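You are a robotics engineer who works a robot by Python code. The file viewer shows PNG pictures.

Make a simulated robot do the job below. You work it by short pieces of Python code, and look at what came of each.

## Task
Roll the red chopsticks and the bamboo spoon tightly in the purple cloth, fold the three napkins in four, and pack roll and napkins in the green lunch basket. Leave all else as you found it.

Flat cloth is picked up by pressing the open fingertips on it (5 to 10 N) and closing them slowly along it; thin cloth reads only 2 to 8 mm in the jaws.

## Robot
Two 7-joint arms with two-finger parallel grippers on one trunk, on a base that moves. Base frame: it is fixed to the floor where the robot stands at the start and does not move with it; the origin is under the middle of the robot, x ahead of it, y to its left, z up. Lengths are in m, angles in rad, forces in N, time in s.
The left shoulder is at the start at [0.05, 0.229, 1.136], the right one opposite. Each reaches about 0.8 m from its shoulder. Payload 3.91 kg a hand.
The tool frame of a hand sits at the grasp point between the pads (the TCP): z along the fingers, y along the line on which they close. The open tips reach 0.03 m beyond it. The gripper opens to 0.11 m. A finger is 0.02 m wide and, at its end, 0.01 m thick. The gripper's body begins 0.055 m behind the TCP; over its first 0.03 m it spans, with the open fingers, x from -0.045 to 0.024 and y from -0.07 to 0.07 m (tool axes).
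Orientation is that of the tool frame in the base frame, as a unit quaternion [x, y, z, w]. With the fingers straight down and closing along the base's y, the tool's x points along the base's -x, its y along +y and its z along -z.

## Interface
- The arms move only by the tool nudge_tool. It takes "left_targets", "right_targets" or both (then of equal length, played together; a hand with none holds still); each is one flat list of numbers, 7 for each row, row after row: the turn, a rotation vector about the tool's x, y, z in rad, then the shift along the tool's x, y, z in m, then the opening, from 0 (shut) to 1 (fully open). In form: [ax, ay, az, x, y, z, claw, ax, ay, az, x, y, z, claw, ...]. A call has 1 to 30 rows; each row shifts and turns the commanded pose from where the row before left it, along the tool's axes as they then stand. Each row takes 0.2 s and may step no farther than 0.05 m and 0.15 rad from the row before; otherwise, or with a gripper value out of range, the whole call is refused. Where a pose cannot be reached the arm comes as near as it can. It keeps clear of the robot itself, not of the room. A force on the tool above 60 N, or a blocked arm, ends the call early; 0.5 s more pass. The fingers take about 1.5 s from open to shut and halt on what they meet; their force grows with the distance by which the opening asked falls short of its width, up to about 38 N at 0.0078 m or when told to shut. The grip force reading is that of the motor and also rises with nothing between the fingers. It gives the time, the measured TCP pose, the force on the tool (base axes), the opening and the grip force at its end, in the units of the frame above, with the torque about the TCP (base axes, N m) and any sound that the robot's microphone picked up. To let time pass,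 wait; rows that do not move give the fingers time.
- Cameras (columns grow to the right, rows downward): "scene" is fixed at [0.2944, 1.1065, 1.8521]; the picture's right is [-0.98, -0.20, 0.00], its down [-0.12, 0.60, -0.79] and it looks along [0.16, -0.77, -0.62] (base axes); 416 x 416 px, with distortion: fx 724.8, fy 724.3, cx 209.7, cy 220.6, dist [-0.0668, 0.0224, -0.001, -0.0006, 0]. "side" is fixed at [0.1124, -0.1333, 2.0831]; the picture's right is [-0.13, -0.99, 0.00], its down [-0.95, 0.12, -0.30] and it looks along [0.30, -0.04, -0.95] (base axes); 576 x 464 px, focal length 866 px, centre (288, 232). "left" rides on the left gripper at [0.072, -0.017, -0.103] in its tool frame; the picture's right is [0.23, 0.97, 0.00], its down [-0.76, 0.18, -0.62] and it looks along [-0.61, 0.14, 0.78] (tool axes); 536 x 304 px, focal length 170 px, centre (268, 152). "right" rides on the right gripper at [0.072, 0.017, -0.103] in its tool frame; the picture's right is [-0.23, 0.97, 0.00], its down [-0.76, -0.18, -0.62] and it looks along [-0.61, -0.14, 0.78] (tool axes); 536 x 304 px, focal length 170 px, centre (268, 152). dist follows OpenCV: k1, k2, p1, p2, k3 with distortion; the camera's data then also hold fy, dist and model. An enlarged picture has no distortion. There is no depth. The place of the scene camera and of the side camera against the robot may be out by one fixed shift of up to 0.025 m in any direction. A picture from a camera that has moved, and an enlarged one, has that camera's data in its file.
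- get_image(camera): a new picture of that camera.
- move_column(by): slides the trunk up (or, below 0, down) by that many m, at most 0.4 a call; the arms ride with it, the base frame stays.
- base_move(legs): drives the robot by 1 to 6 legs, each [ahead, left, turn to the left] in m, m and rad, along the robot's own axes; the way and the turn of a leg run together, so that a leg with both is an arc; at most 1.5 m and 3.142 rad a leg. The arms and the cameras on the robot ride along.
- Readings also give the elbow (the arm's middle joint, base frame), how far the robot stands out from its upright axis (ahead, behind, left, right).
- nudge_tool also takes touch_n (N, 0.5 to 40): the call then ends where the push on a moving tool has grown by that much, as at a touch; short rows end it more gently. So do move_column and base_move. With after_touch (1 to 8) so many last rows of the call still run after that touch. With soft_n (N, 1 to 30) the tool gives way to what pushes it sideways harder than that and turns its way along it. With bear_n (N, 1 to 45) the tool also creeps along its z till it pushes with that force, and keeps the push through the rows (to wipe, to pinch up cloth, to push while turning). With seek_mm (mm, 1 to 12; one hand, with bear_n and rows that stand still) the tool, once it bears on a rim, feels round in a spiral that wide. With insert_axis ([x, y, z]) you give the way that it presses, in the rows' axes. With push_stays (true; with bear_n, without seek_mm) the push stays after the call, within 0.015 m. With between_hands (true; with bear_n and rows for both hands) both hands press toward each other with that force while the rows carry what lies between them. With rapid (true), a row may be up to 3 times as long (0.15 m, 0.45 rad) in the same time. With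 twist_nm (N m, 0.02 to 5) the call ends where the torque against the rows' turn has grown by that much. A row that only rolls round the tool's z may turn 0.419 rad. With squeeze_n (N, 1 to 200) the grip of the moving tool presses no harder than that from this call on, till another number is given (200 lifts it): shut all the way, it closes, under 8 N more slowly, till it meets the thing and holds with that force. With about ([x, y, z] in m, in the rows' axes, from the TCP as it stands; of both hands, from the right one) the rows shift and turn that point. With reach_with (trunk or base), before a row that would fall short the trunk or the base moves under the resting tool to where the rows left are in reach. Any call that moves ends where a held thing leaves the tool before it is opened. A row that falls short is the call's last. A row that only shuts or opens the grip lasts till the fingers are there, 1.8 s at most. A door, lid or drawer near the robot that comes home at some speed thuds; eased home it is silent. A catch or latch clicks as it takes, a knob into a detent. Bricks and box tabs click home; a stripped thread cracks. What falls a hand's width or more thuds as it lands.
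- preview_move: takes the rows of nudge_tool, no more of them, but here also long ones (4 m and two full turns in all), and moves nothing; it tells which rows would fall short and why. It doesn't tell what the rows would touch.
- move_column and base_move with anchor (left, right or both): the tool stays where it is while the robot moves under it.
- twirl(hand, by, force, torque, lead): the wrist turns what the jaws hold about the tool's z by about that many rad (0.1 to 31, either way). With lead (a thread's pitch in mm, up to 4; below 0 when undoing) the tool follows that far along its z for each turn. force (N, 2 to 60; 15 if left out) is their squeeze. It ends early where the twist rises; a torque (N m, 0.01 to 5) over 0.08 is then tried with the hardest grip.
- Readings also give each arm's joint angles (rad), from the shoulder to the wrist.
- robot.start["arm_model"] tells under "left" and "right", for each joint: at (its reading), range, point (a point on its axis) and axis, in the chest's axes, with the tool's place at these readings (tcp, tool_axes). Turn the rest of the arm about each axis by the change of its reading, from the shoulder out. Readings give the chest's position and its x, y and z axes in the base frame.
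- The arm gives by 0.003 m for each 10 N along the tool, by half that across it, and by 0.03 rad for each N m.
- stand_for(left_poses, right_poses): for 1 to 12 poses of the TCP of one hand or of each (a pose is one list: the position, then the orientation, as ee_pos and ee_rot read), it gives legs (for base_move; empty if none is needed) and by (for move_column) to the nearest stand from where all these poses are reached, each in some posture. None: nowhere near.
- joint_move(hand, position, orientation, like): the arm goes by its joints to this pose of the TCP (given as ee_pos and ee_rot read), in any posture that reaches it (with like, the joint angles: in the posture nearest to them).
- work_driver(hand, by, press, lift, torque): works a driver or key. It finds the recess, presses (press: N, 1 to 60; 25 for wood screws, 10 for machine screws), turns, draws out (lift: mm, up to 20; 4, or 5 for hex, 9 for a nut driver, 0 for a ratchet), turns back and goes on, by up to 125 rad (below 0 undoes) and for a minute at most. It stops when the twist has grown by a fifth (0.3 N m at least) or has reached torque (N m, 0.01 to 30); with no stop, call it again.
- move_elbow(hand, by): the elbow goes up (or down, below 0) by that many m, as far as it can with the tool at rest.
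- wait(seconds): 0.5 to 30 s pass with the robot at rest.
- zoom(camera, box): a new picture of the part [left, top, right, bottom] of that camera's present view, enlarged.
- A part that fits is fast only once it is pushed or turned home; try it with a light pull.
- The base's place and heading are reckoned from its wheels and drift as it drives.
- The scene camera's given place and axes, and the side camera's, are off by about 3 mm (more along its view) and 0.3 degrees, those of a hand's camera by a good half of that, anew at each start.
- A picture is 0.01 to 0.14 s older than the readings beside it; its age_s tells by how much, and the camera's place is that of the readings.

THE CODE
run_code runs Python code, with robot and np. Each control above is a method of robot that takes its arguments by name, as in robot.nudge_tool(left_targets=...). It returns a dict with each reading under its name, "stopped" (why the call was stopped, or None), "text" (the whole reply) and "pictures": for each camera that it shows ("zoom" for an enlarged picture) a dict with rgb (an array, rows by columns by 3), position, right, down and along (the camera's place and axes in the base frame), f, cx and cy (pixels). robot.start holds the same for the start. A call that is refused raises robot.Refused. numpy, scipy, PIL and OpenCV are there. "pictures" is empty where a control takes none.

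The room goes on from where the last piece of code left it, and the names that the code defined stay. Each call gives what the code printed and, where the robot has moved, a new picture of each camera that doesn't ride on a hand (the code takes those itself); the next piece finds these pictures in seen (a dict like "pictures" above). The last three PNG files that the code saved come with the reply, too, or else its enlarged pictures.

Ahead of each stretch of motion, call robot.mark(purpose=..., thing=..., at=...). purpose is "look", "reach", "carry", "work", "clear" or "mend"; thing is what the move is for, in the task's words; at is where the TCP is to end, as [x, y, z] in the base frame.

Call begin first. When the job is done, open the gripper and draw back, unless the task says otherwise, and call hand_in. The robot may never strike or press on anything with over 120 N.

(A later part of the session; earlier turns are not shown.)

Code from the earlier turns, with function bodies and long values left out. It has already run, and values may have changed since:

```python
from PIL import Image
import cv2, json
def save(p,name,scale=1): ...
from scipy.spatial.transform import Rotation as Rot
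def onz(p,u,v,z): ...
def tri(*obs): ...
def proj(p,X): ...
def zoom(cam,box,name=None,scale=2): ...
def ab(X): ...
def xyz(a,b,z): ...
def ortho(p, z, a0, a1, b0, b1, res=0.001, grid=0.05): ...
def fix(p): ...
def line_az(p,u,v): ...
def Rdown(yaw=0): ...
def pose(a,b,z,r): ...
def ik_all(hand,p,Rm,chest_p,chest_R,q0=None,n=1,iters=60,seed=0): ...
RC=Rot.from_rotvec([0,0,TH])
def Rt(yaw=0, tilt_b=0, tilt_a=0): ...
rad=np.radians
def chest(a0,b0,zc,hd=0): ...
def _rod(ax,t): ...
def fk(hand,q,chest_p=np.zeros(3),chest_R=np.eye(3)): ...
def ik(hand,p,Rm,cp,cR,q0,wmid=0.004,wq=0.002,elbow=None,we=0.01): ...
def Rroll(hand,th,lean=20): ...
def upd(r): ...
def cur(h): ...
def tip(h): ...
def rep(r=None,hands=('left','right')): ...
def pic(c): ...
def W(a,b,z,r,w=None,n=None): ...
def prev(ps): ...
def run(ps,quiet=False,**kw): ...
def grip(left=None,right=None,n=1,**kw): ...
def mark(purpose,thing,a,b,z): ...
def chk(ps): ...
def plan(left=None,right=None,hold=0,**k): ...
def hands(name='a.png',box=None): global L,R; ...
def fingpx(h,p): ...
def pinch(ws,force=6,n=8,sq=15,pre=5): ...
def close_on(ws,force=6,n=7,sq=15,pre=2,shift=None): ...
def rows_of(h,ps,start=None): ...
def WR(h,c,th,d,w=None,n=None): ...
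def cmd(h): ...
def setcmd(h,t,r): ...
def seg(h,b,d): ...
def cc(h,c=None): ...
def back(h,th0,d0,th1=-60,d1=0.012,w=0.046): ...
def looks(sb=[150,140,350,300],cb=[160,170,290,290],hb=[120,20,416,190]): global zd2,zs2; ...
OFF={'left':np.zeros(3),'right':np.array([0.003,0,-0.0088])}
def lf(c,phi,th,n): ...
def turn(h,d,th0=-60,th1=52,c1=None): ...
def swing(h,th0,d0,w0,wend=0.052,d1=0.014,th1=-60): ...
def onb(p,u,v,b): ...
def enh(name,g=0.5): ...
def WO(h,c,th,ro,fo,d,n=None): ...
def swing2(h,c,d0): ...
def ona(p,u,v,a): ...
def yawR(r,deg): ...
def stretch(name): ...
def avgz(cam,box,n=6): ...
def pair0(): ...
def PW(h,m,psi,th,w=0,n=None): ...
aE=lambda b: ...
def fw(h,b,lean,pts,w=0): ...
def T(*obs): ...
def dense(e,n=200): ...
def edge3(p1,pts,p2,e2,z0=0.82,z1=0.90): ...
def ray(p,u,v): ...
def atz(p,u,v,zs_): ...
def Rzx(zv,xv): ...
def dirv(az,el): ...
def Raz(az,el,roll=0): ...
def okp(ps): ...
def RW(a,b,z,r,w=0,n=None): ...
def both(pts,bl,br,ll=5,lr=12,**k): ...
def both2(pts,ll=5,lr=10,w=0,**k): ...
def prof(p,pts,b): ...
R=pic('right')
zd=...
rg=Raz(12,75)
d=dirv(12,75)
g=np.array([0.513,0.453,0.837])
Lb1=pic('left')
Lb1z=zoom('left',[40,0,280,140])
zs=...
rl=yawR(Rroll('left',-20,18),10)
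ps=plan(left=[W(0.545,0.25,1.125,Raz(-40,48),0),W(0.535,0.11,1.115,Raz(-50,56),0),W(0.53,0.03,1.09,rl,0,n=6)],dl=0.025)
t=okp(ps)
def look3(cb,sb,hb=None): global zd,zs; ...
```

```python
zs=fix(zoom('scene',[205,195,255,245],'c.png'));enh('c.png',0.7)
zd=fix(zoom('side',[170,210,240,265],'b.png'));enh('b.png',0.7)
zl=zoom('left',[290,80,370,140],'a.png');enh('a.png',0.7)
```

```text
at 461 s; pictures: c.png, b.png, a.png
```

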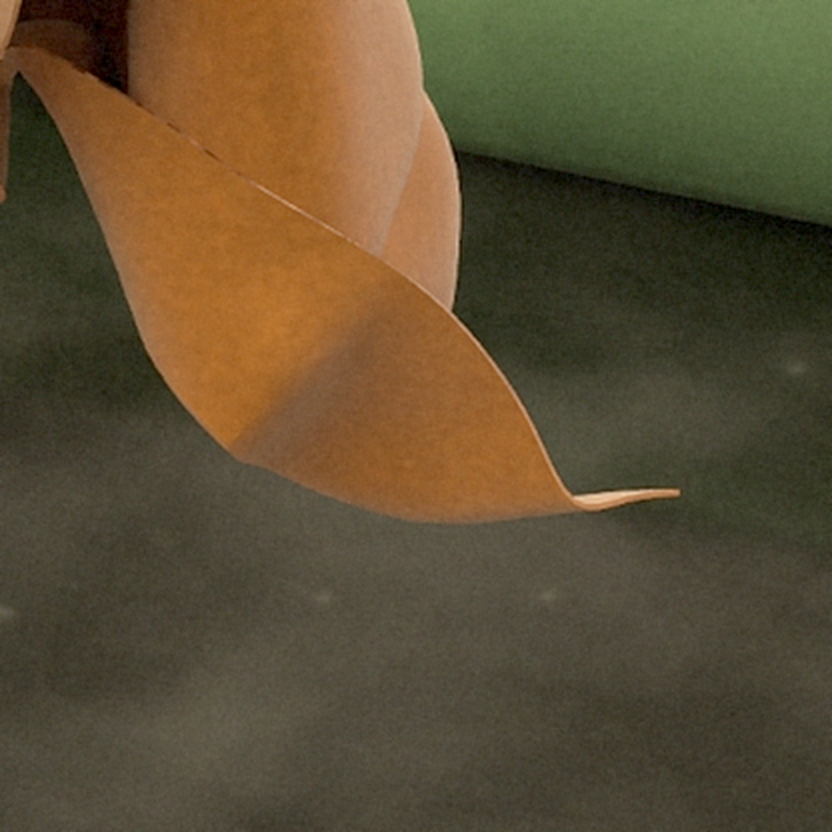

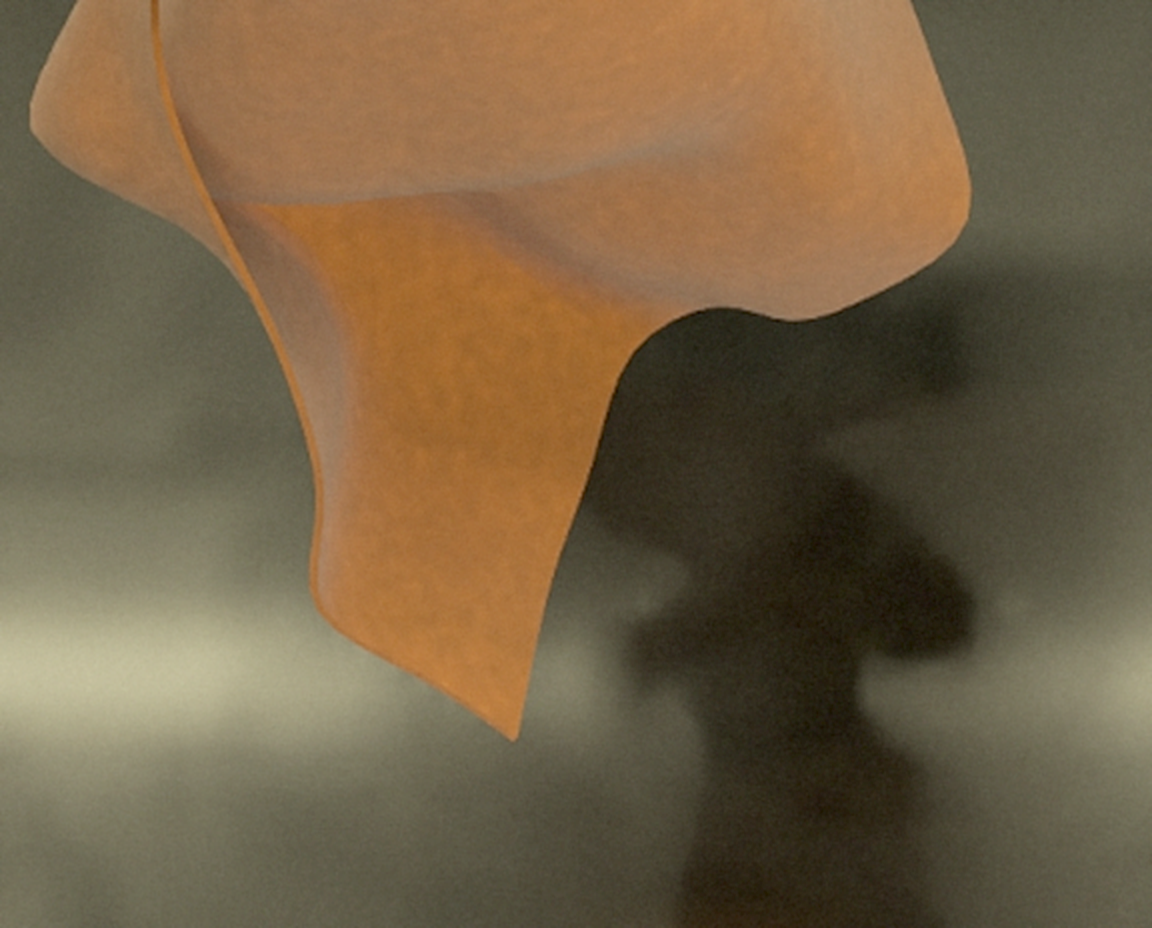

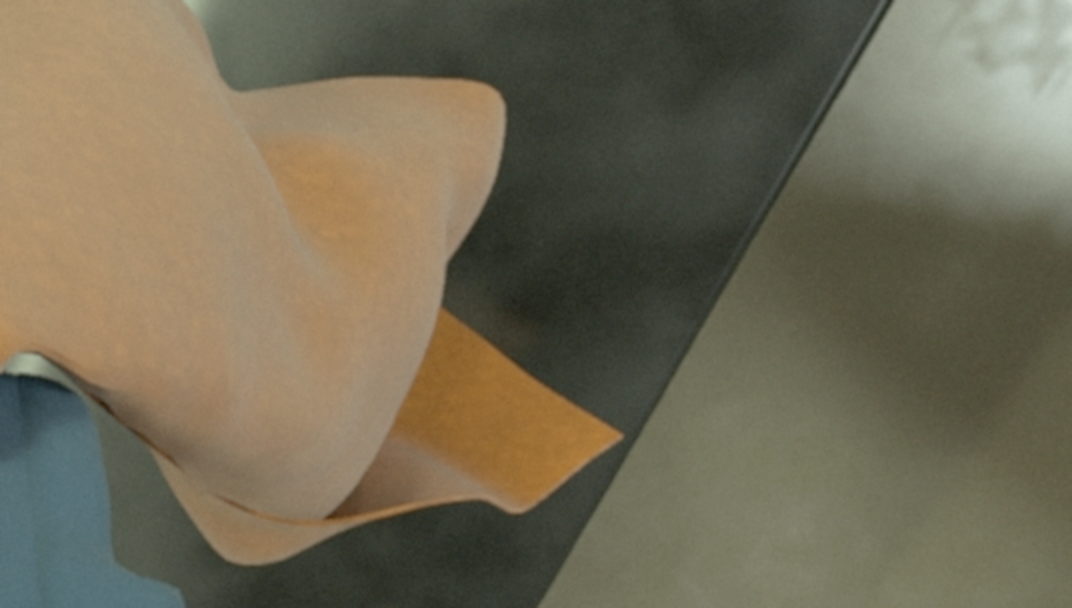

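```python
K=T((zs,680,493),(zd,515,742));print('corner',K,T((zs,680,493),(zl,624,436)))
K1=T((zs,580,503),(zd,318,605));print('kink',K1,T((zs,580,503),(zl,515,514)))
print('edge2',T((zd,600,430),(zl,442,308)),T((zd,548,590),(zl,540,380)))
e=edge3(zd,[(548,590),(580,500),(612,400)],zs,[(680,493),(600,500),(520,503),(440,495),(380,470)],0.84,0.95)
e=edge3(zd,[(318,500),(290,380),(240,260)],zs,[(572,497),(530,420),(470,330),(400,270),(300,208)],0.84,1.0)
p,r=cur('left');print(tip('left'),'finger',T((zs,0,0),(zd,0,0)) if 0 else '')
```

```text
corner [0.4546 0.0166 0.9366] [0.4546 0.0139 0.9344]
kink [0.4634 0.0326 0.9451] [0.4637 0.0309 0.9432]
edge2 [0.4885 0.01   0.918 ] [0.4697 0.013  0.9323]
(548, 590) [0.4702 0.0149 0.93  ] 0.6
(580, 500) [0.4794 0.0129 0.926 ] 0.6
(612, 400) [0.489  0.0106 0.924 ] 0.2
(318, 500) [0.4702 0.0316 0.9565] 0.5
(290, 380) [0.4771 0.0329 0.968 ] 0.6
(240, 260) [0.4844 0.0362 0.9775] 0.6
[0.53031482 0.03063357 1.08927698] finger
at 461 s; pictures: none, as the robot has not moved
```

```python
Q=Rot.from_rotvec([0,0,rad(30)])
e1=Q.apply([0.43,0.79,0.42]);e2=Q.apply([0.91,-0.13,-0.39])
f=e2+0.22*e1;f/=np.linalg.norm(f);rr=Rzx(f,e1)
tl=np.array([0.57,0.005,1.09]);Kn=tl+Q.apply(K-tip('left'));print(Kn,f)
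rl2=yawR(rl,30)
g=Kn+OFF['right']+0.016*e2+0.008*e1
mark('reach','orange napkin, first corner',*(g-0.03*f))
ps=plan(left=[W(*tl,rl2,0)],right=[W(0.43,-0.15,0.96,Raz(48,35,-25),0.04),W(*(g-0.05*f),rr,0.036)])
t=okp(ps);print(t,len(ps['left']))
print(np.round((RC.inv()*Raz(48,35,-25)).as_matrix()[:,0],2),np.round((RC.inv()*rr).as_matrix()[:,0],2))
ps_=plan(right=[W(0.43,-0.15,0.96,Raz(48,35,-25),0.04),W(*(g-0.05*f),rr,0.036),W(*g,rr,0.03)]);print(okp(ps_))
```

```text
[ 0.51144582 -0.04501084  0.93732302] [ 0.80874864  0.51515992 -0.28378848]
every row is in reach 10
[0.03 0.67 0.74] [-0.31  0.78  0.55]
every row is in reach
at 461 s; pictures: scene, side
```

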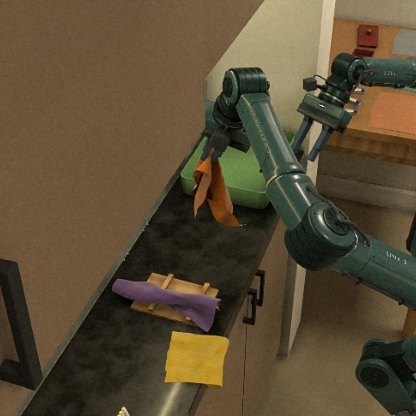

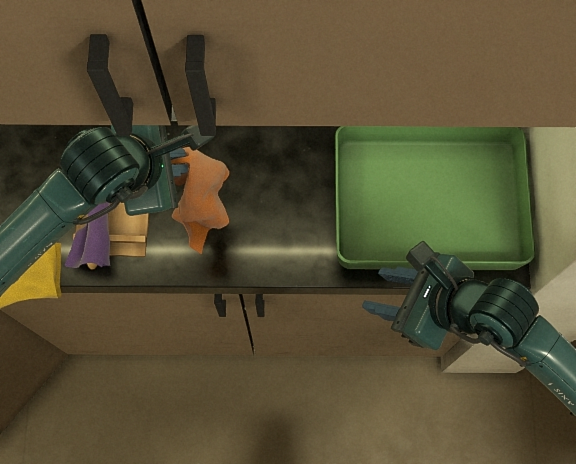

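```python
ps=plan(left=[W(*tl,rl2,0)],right=[W(0.43,-0.15,0.96,Raz(48,35,-25),0.04),W(*(g-0.05*f),rr,0.036)],N=14)
run(ps);upd(robot.wait(seconds=1.0))
look3([170,140,270,240],[180,140,310,260],[150,20,386,190])
```

```text
t 463.8 stopped: None
  left tip [0.5694 0.0046 1.0897] x [ 0.53 -0.8   0.28] z [ 0.44 -0.03 -0.9 ] w 0.0084 gf 17.8 F [-0.4, -1.6, -1.0] 
      q [2.16, 0.1, -1.66, 0.9, -1.4, 1.58, -0.13] elbow [0.28 0.21 1.18]
  right tip [ 0.4876 -0.0581  0.9396] x [-0.3   0.78  0.55] z [ 0.81  0.51 -0.29] w 0.0367 gf 0.1 F [0.0, 0.3, 0.0] 
      q [1.55, 0.79, -1.56, 2.24, -2.79, 0.92, 0.37] elbow [ 0.25 -0.47  1.  ]
   ["left joints allow a turn about the tool's z of: [2.793, -3.142]", "right joints allow a turn about the tool's z of: [4.014, -3.665]"]
at 465 s; pictures: scene, side, a.png, c.png, b.png
```

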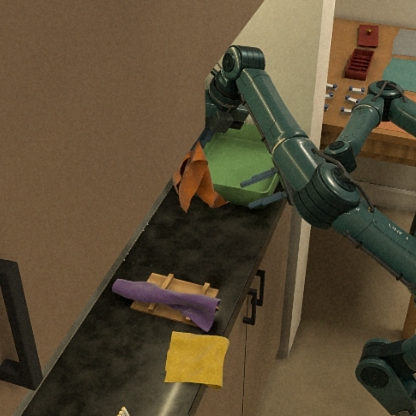

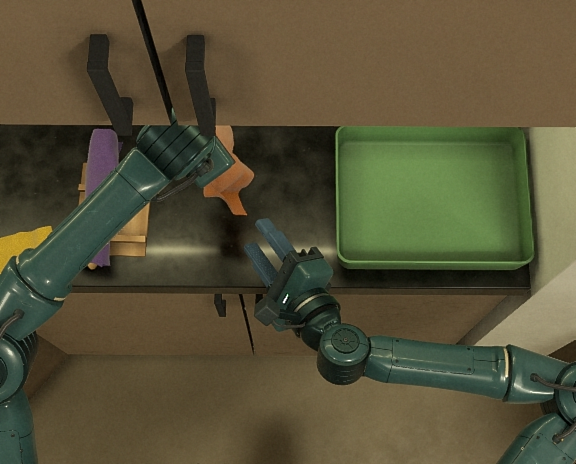

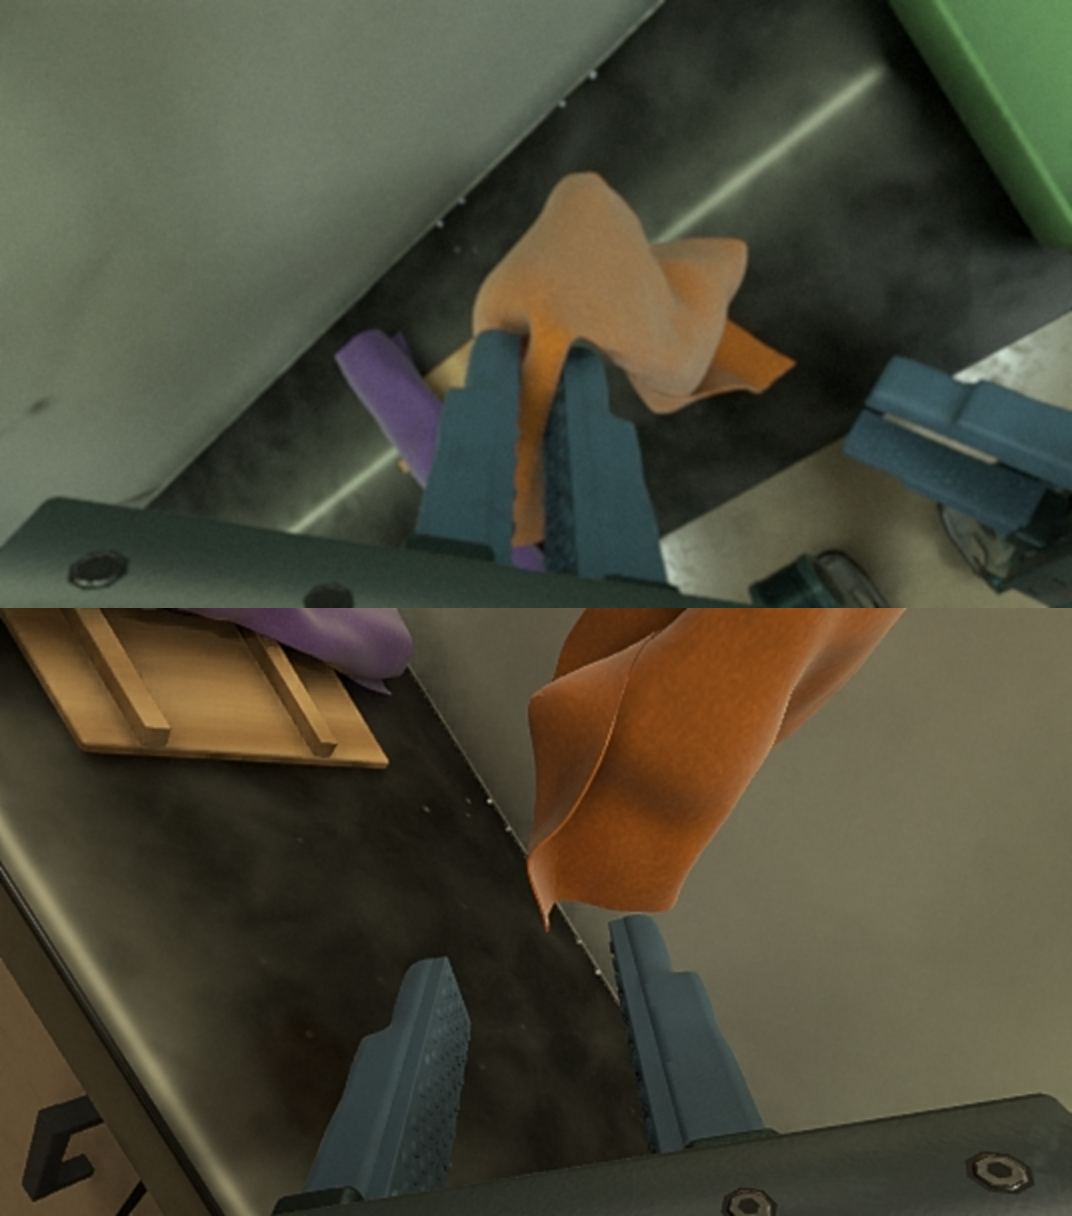

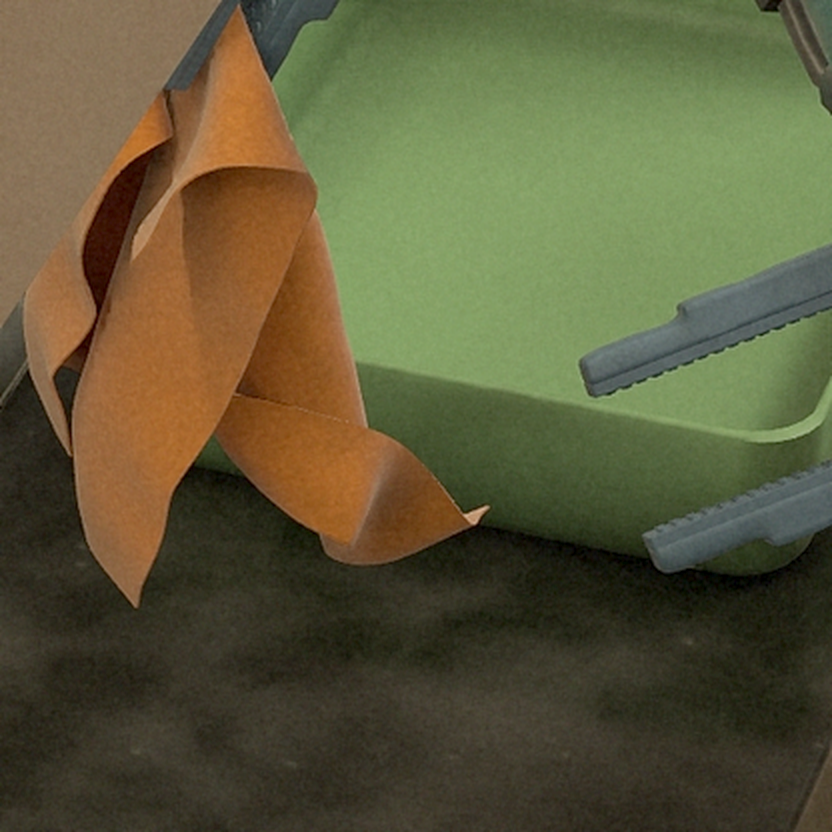

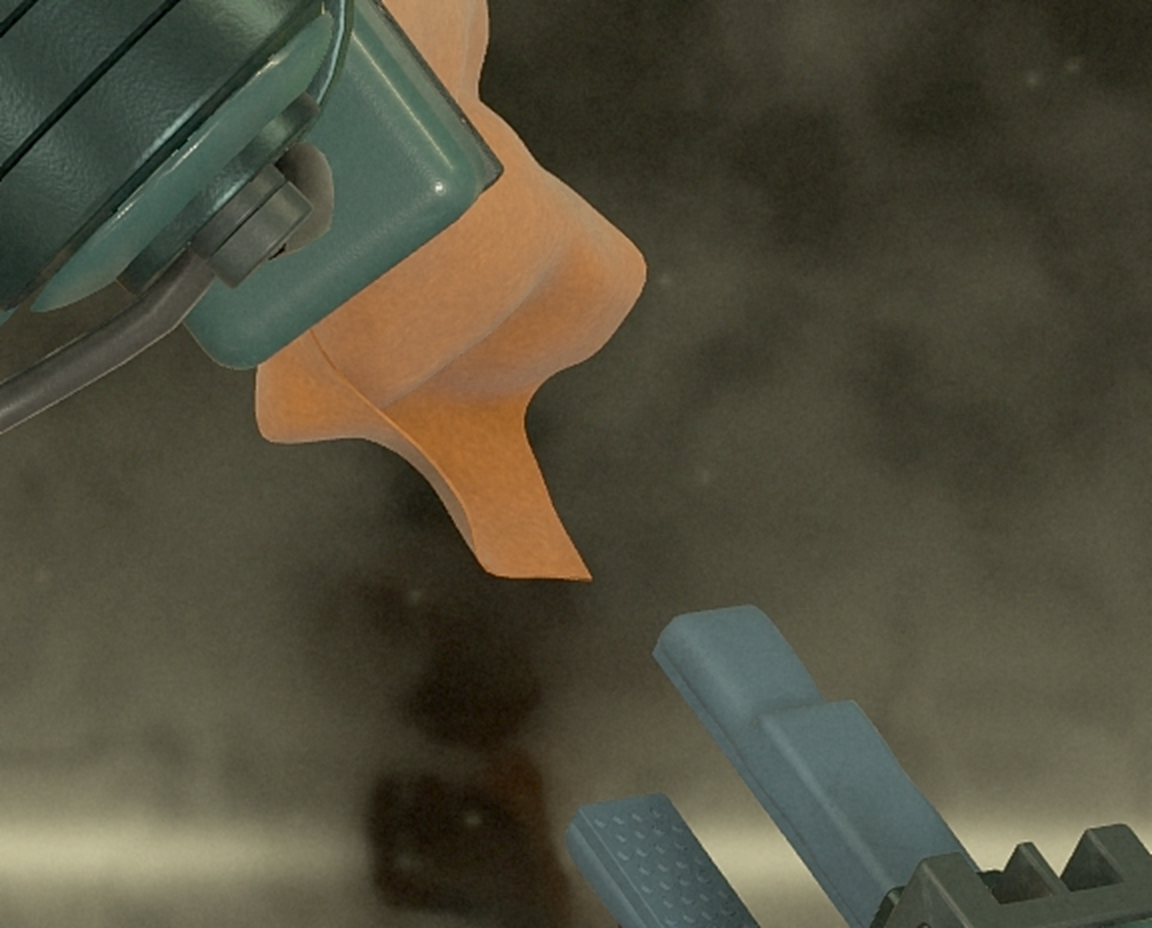

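```python
def offs(h,obs):
    """obs: triangulated inner top corners (camera side) of both fingers; gives told minus seen"""
    p,r=cur(h);M=r.as_matrix()
    return ab(p+M@[0.01,0,0.03])-np.mean(obs,0)
K=T((zd,592,580),(zs,489,507));f1=T((zd,653,653),(zs,592,396));f2=T((zd,579,811),(zs,643,538))
o=offs('right',[f1,f2]);print(K,f1,f2,np.linalg.norm(f1-f2),o)
Kr=K+o;print(Kr,'R-cam px',2*proj(R,xyz(*Kr))[0],'seen (547,324)')
g=Kr+0.016*e2+0.008*e1
mark('reach','orange napkin, first corner',*(g-0.03*f))
ps=plan(right=[W(*(g-0.02*f),rr,0.032,n=3),W(*g,rr,0.022,n=3)])
print(okp(ps))
```

```text
[ 0.511  -0.0461  0.9401] [ 0.4875 -0.0586  0.9718] [ 0.4682 -0.0444  0.941 ] 0.03902268570972534 [ 0.00663313  0.00112364 -0.01130237]
[ 0.51763313 -0.04497636  0.92879763] R-cam px [546.59487872 328.12441853] seen (547,324)
every row is in reach
at 465 s; pictures: scene, side
```

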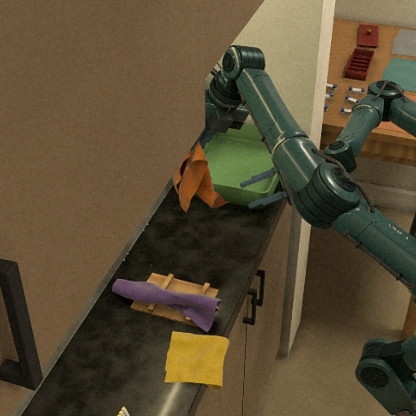

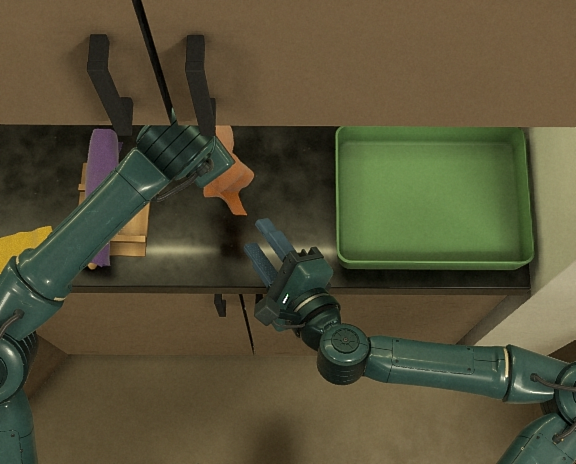

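```python
run(ps)
R0=zoom('right',[190,60,346,170],'b.png')
grip(right=0,squeeze_n=25)
R=zoom('right',[190,60,346,170],'a.png')
zs=fix(zoom('scene',[170,140,270,240],'c.png'))
```

```text
t 466.9 stopped: None
  right tip [ 0.5312 -0.0321  0.9255] x [-0.31  0.78  0.55] z [ 0.81  0.52 -0.28] w 0.0222 gf 0.0 F [-0.1, 0.3, 0.1] 
      q [1.52, 0.67, -1.58, 2.04, -2.82, 0.83, 0.36] elbow [ 0.28 -0.44  0.99]
   ["right joints allow a turn about the tool's z of: [4.014, -3.491]"]
t 468.0 stopped: None
  right tip [ 0.5313 -0.032   0.9255] x [-0.31  0.78  0.55] z [ 0.81  0.52 -0.28] w 0.0018 gf 33.3 F [0.0, 0.8, -0.1] 
      q [1.52, 0.67, -1.58, 2.04, -2.82, 0.83, 0.36] elbow [ 0.28 -0.44  0.99]
   ["right joints allow a turn about the tool's z of: [4.014, -3.491]"]
at 468 s; pictures: scene, side, b.png, a.png, c.png
```

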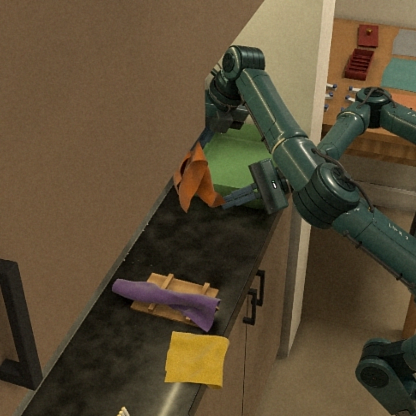

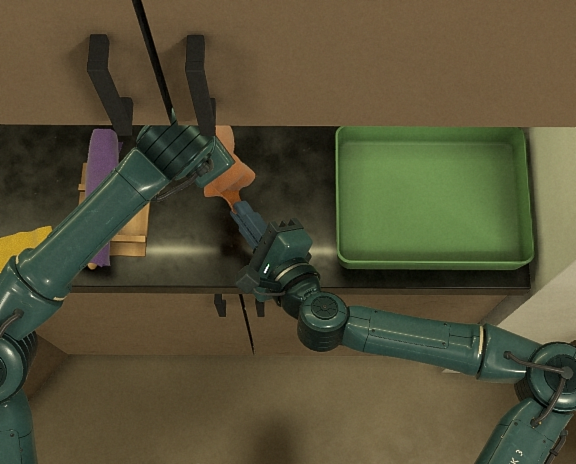

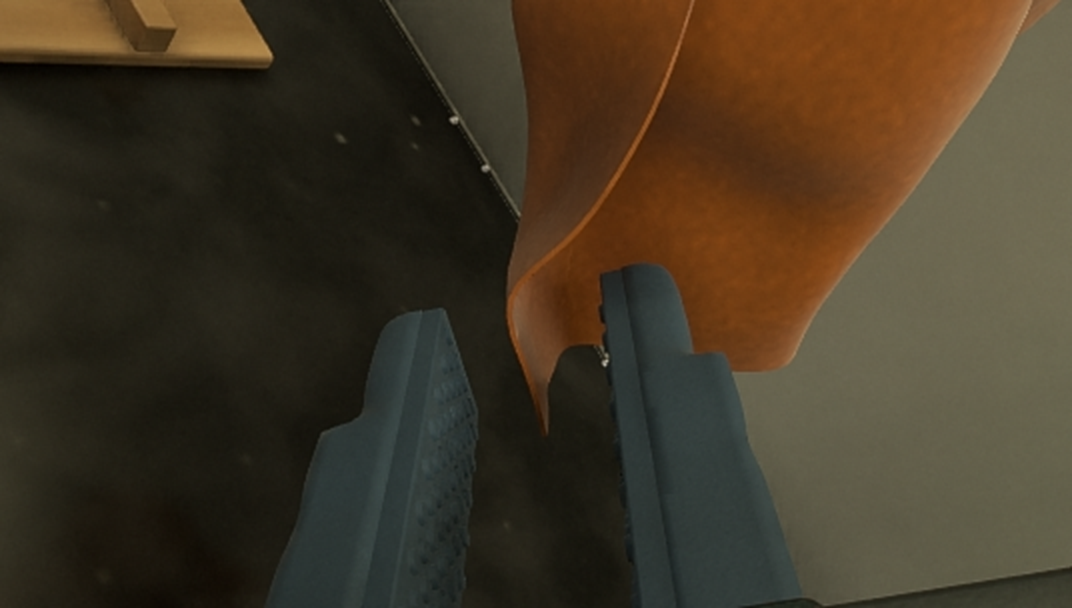

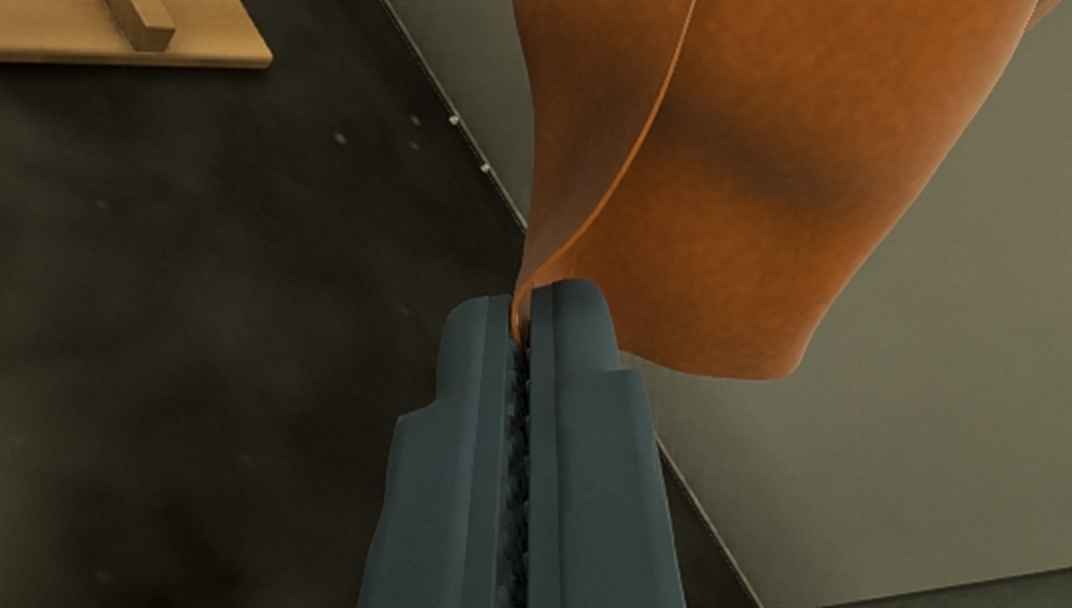

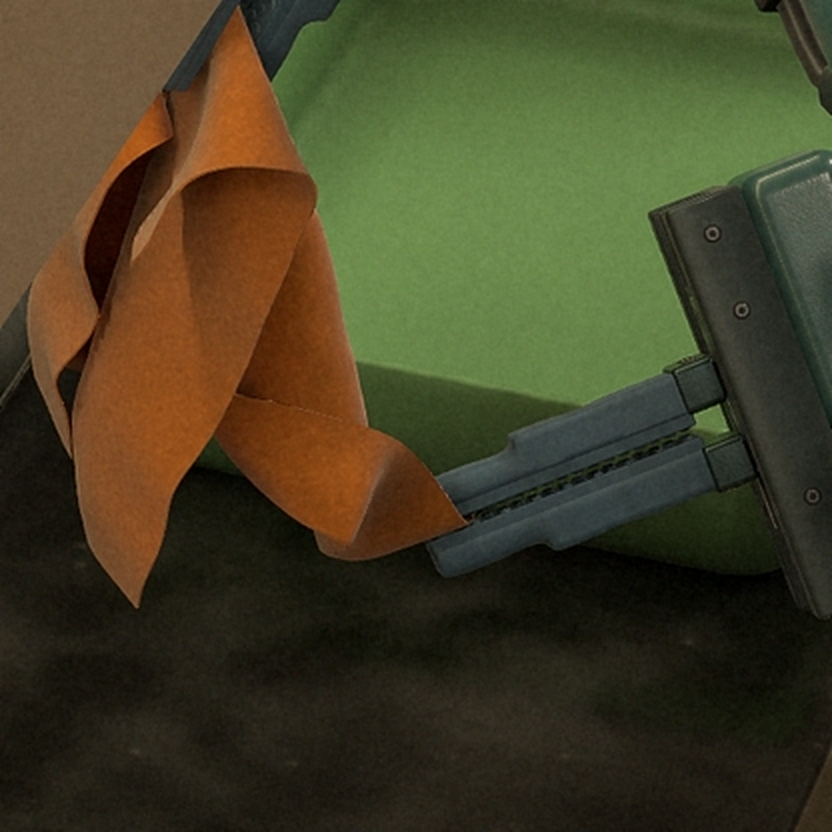

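```python
mark('work','orange napkin, hang it from a corner',0.53,-0.10,1.14)
rr=yawR(Rroll('right',-15,15),-10)
ps=plan(left=[W(0.56,0.055,1.06,Raz(-35,52),0),W(0.535,0.045,0.995,Raz(-55,32),0)],right=[RW(0.52,-0.10,1.0,Raz(55,45,-20)),RW(0.54,-0.085,1.115,rr)])
def spacing(ps):
    tp=lambda q:q[0]+0.03*q[1].as_matrix()[:,2]
    return np.round([np.linalg.norm(tp(a)-tp(b)+xyz(*OFF['right'])) for a,b in zip(ps['left'],ps['right'])],3)
t=okp(ps);print(t,spacing(ps))
if 'every row is in reach' in t:
    run(ps)
    mark('clear','orange napkin, ridge',0.51,0.09,0.98)
    ps=plan(left=[W(0.535,0.045,0.995,Raz(-55,32),0.03,n=2),W(0.52,0.075,0.975,Raz(-52,25),0.04,n=4)],hold=4)
    run(ps)
    look3([150,120,290,260],[180,110,360,270])
```

```text
every row is in reach [0.166 0.171 0.176 0.179 0.179 0.175 0.168 0.158 0.153 0.157 0.17  0.177]
t 471.0 stopped: None
  left tip [0.5345 0.0449 0.9945] x [ 0.3  -0.43  0.85] z [ 0.49 -0.69 -0.53] w 0.0081 gf 17.2 F [-0.2, -1.4, -0.9] 
      q [1.76, 0.85, -1.5, 1.75, -1.36, 0.75, -0.06] elbow [0.23 0.42 1.05]
  right tip [ 0.5427 -0.0848  1.1066] x [0.1  0.96 0.25] z [ 0.29  0.21 -0.93] w 0.0018 gf 22.7 F [0.8, 0.7, -0.3] 
      q [2.16, 0.22, -1.58, 0.91, -1.22, 1.64, -0.66] elbow [ 0.28 -0.31  1.18]
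   ["left joints allow a turn about the tool's z of: [2.967, -4.014]", "right joints allow a turn about the tool's z of: [3.84, -2.269]"]
t 473.6 stopped: None
  left tip [0.5206 0.0746 0.9754] x [ 0.26 -0.33  0.91] z [ 0.56 -0.72 -0.42] w 0.0389 gf 0.0 F [-0.3, -1.8, -1.1] 
      q [1.67, 1.01, -1.5, 1.9, -1.44, 0.56, -0.02] elbow [0.2  0.45 1.03]
   ["left joints allow a turn about the tool's z of: [2.967, -4.538]"]
at 476 s; pictures: scene, side, a.png, c.png, b.png
```

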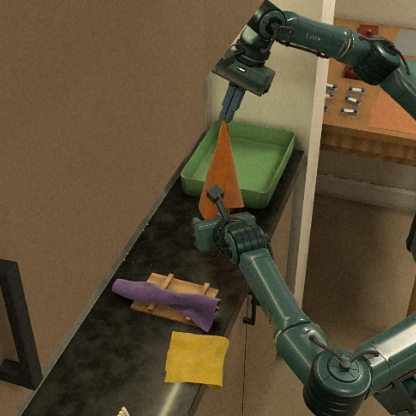

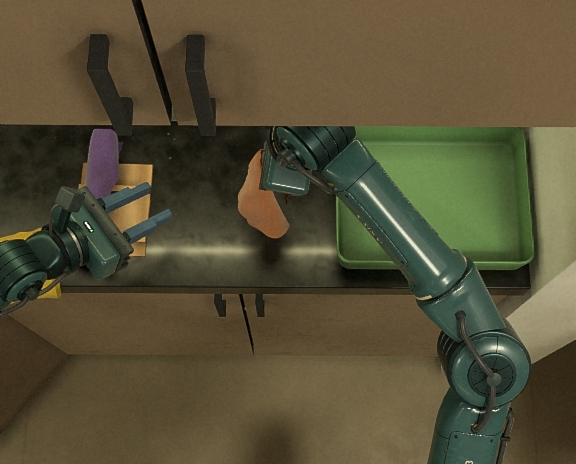

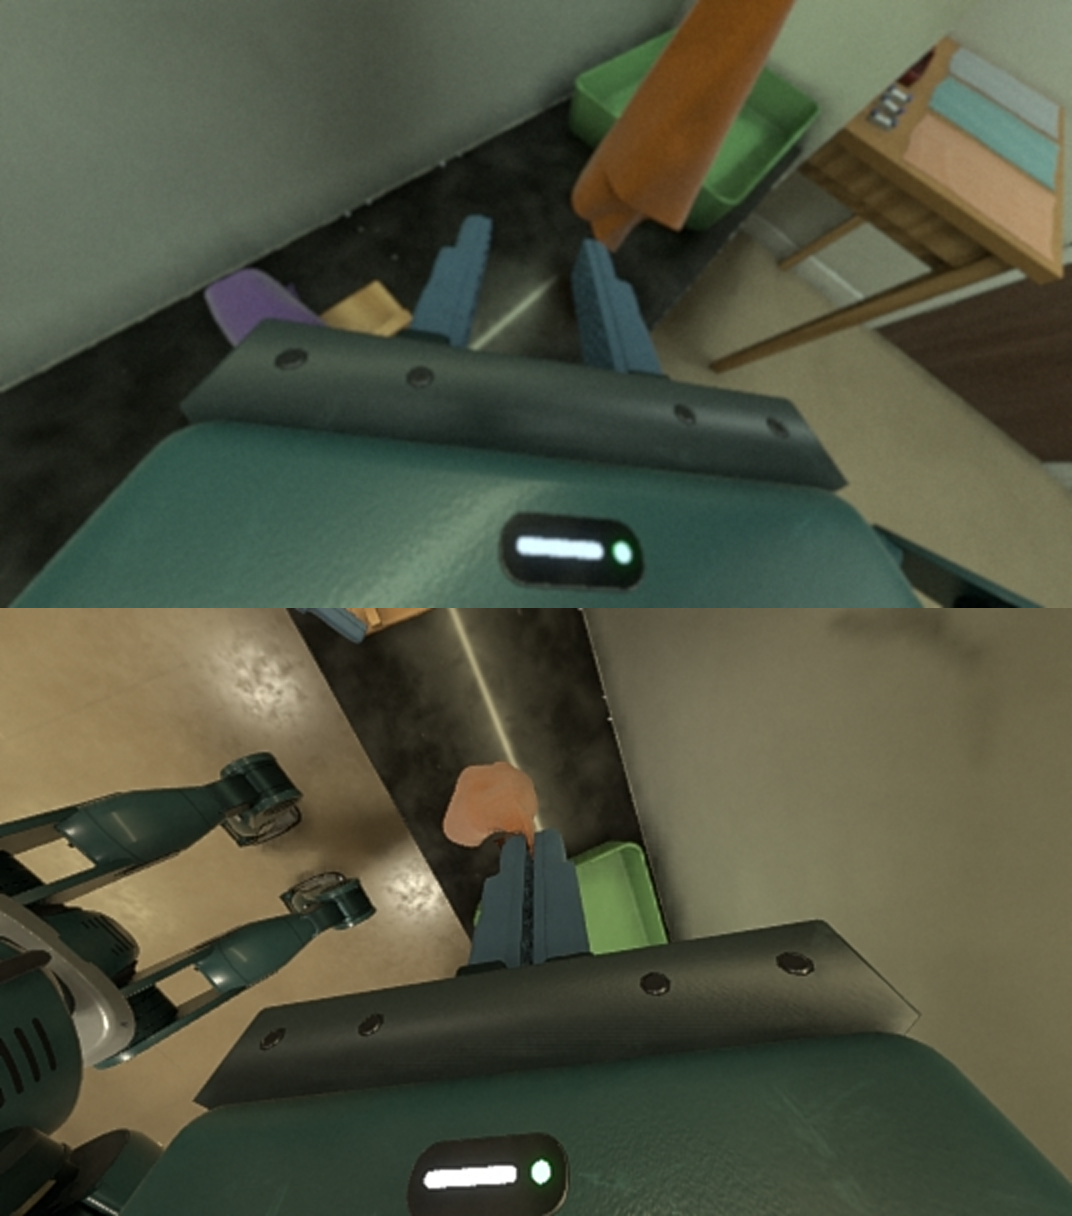

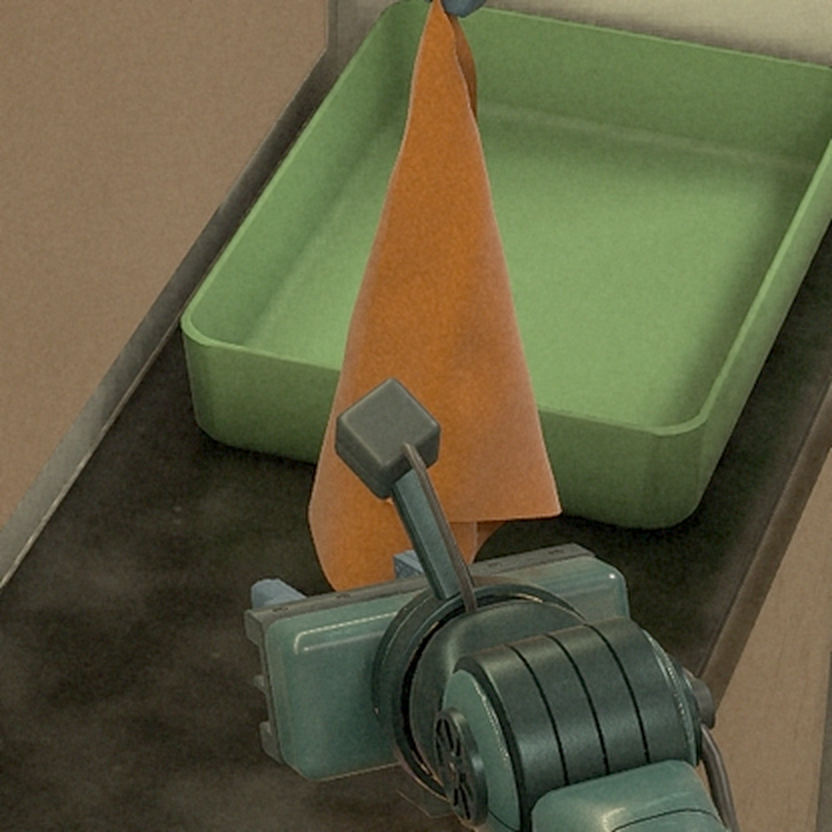

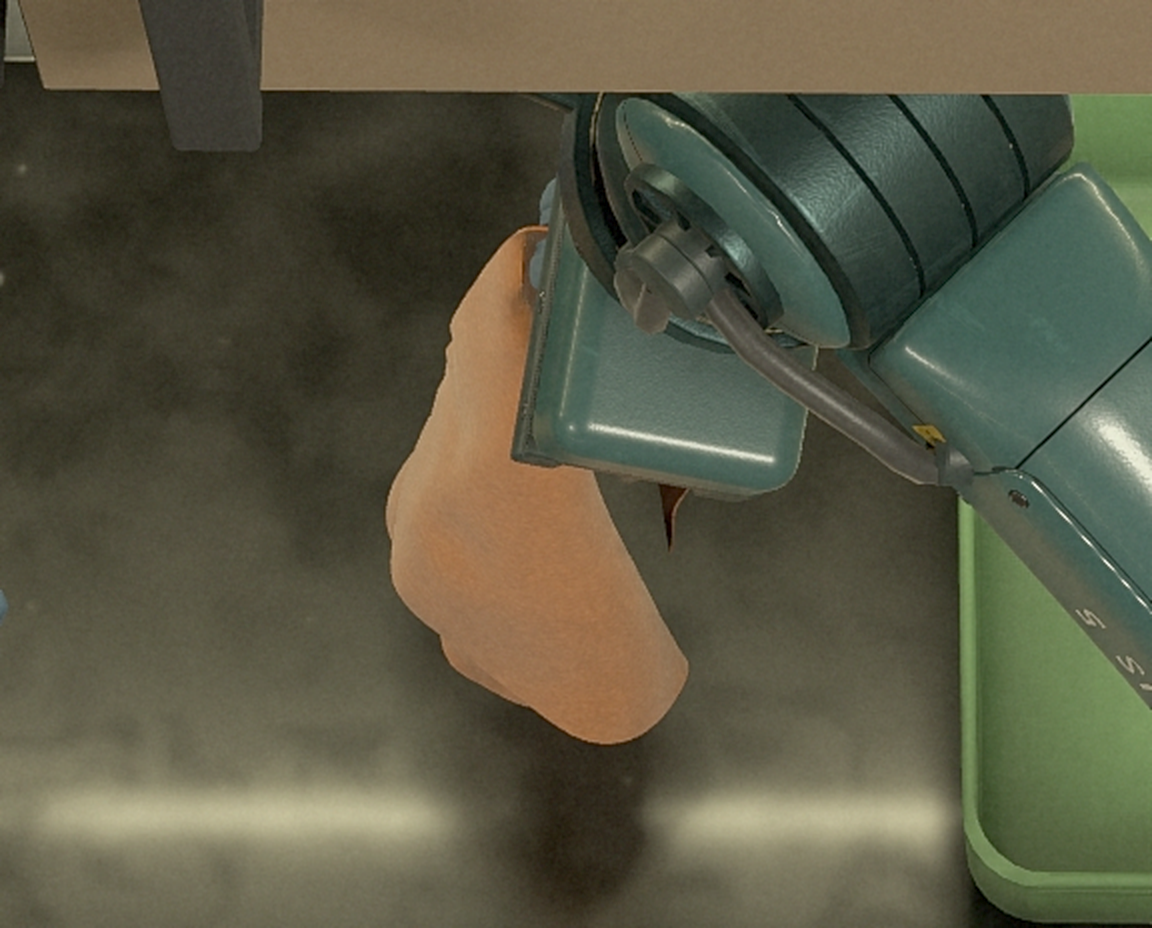

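```python
R=zoom('right',[205,60,315,140],'a.png');enh('a.png',0.7)
L=zoom('left',[260,40,400,140],'b.png');enh('b.png',0.7)
zd=fix(zoom('side',[230,160,320,245],'c.png'));enh('c.png',0.6)
```

```text
at 478 s; pictures: a.png, b.png, c.png
```

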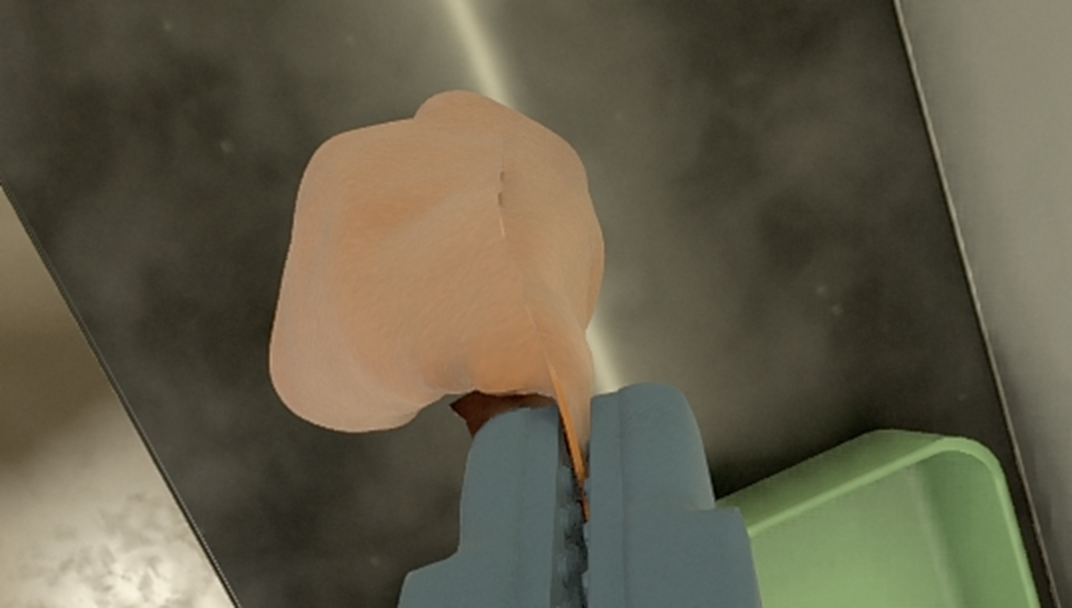

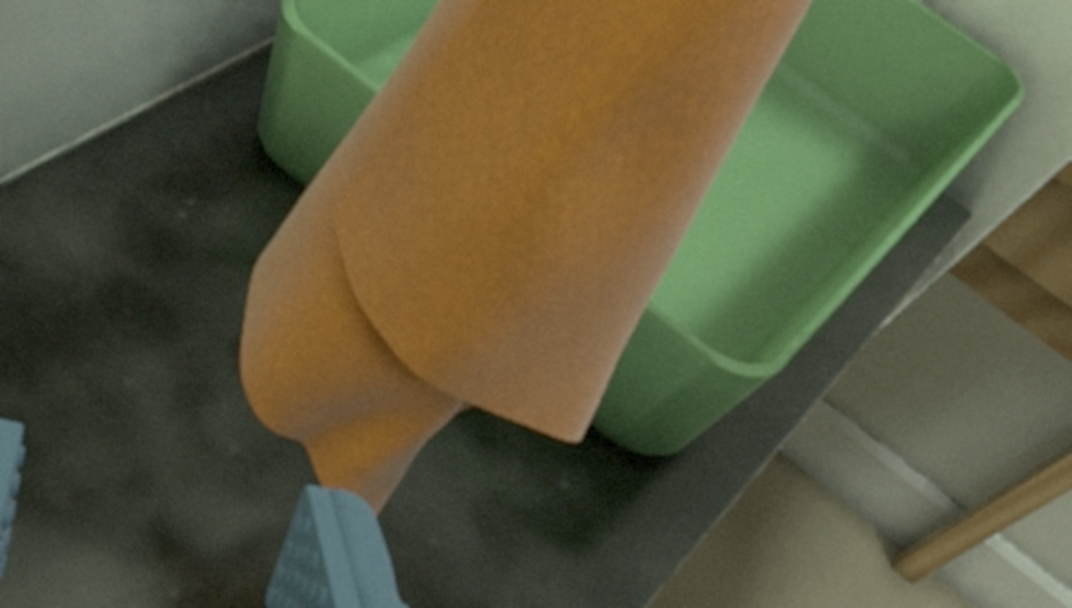

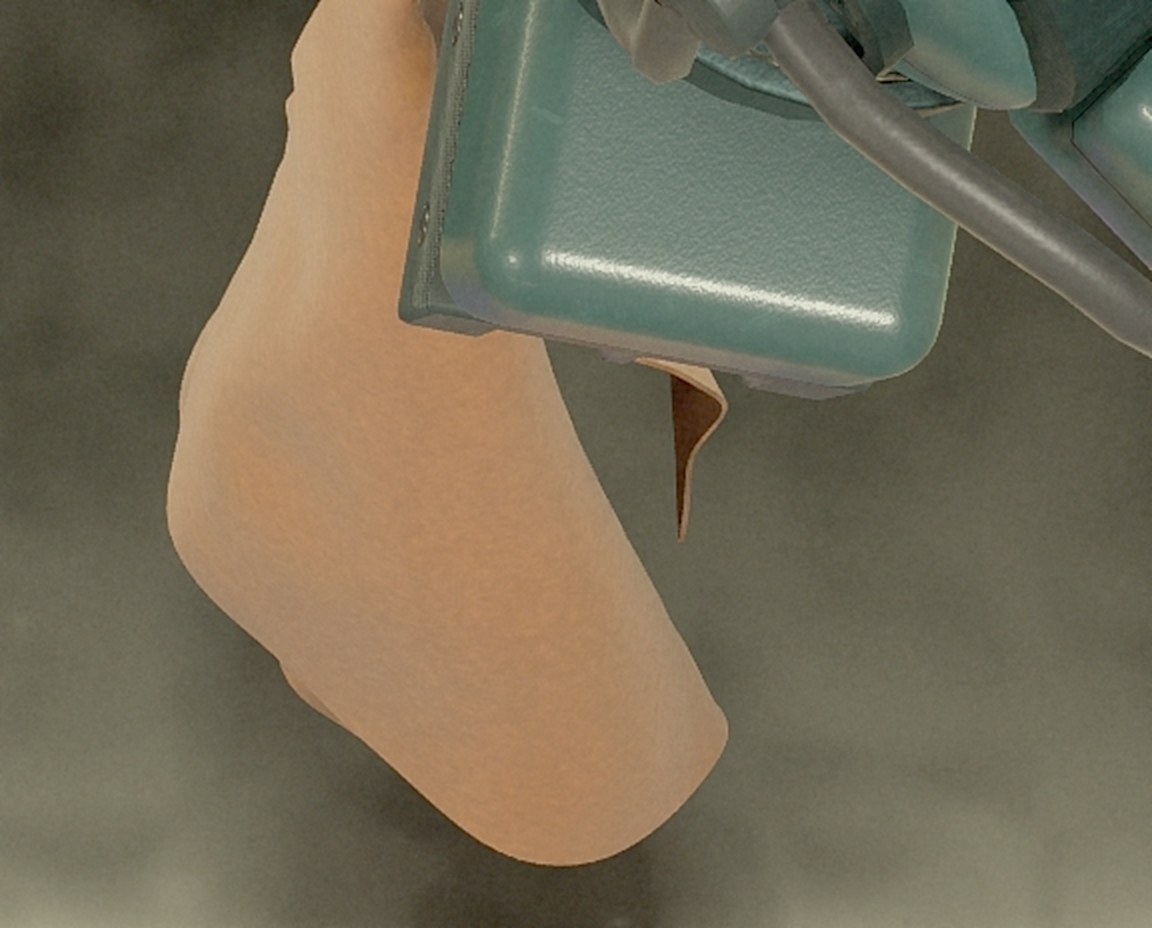

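```python
def sharp(p,name,g=0.7,k=3.0,s=6):
    im=cv2.resize(p['rgb'].astype(np.float32),None,fx=2,fy=2,interpolation=cv2.INTER_CUBIC)/255
    im=np.clip(im,0,1)**g
    im=cv2.GaussianBlur(im,(0,0),1.2)
    im=im+k*(im-cv2.GaussianBlur(im,(0,0),s))
    Image.fromarray((np.clip(im,0,1)*255).astype(np.uint8)).save(name)
R=avgz('right',[210,68,290,128],5);sharp(R,'a.png')
L=avgz('left',[265,0,415,135],5);sharp(L,'b.png')
zs=fix(avgz('scene',[175,120,285,230],5));sharp(zs,'c.png',k=2)
```

```text
at 478 s; pictures: a.png, b.png, c.png
```

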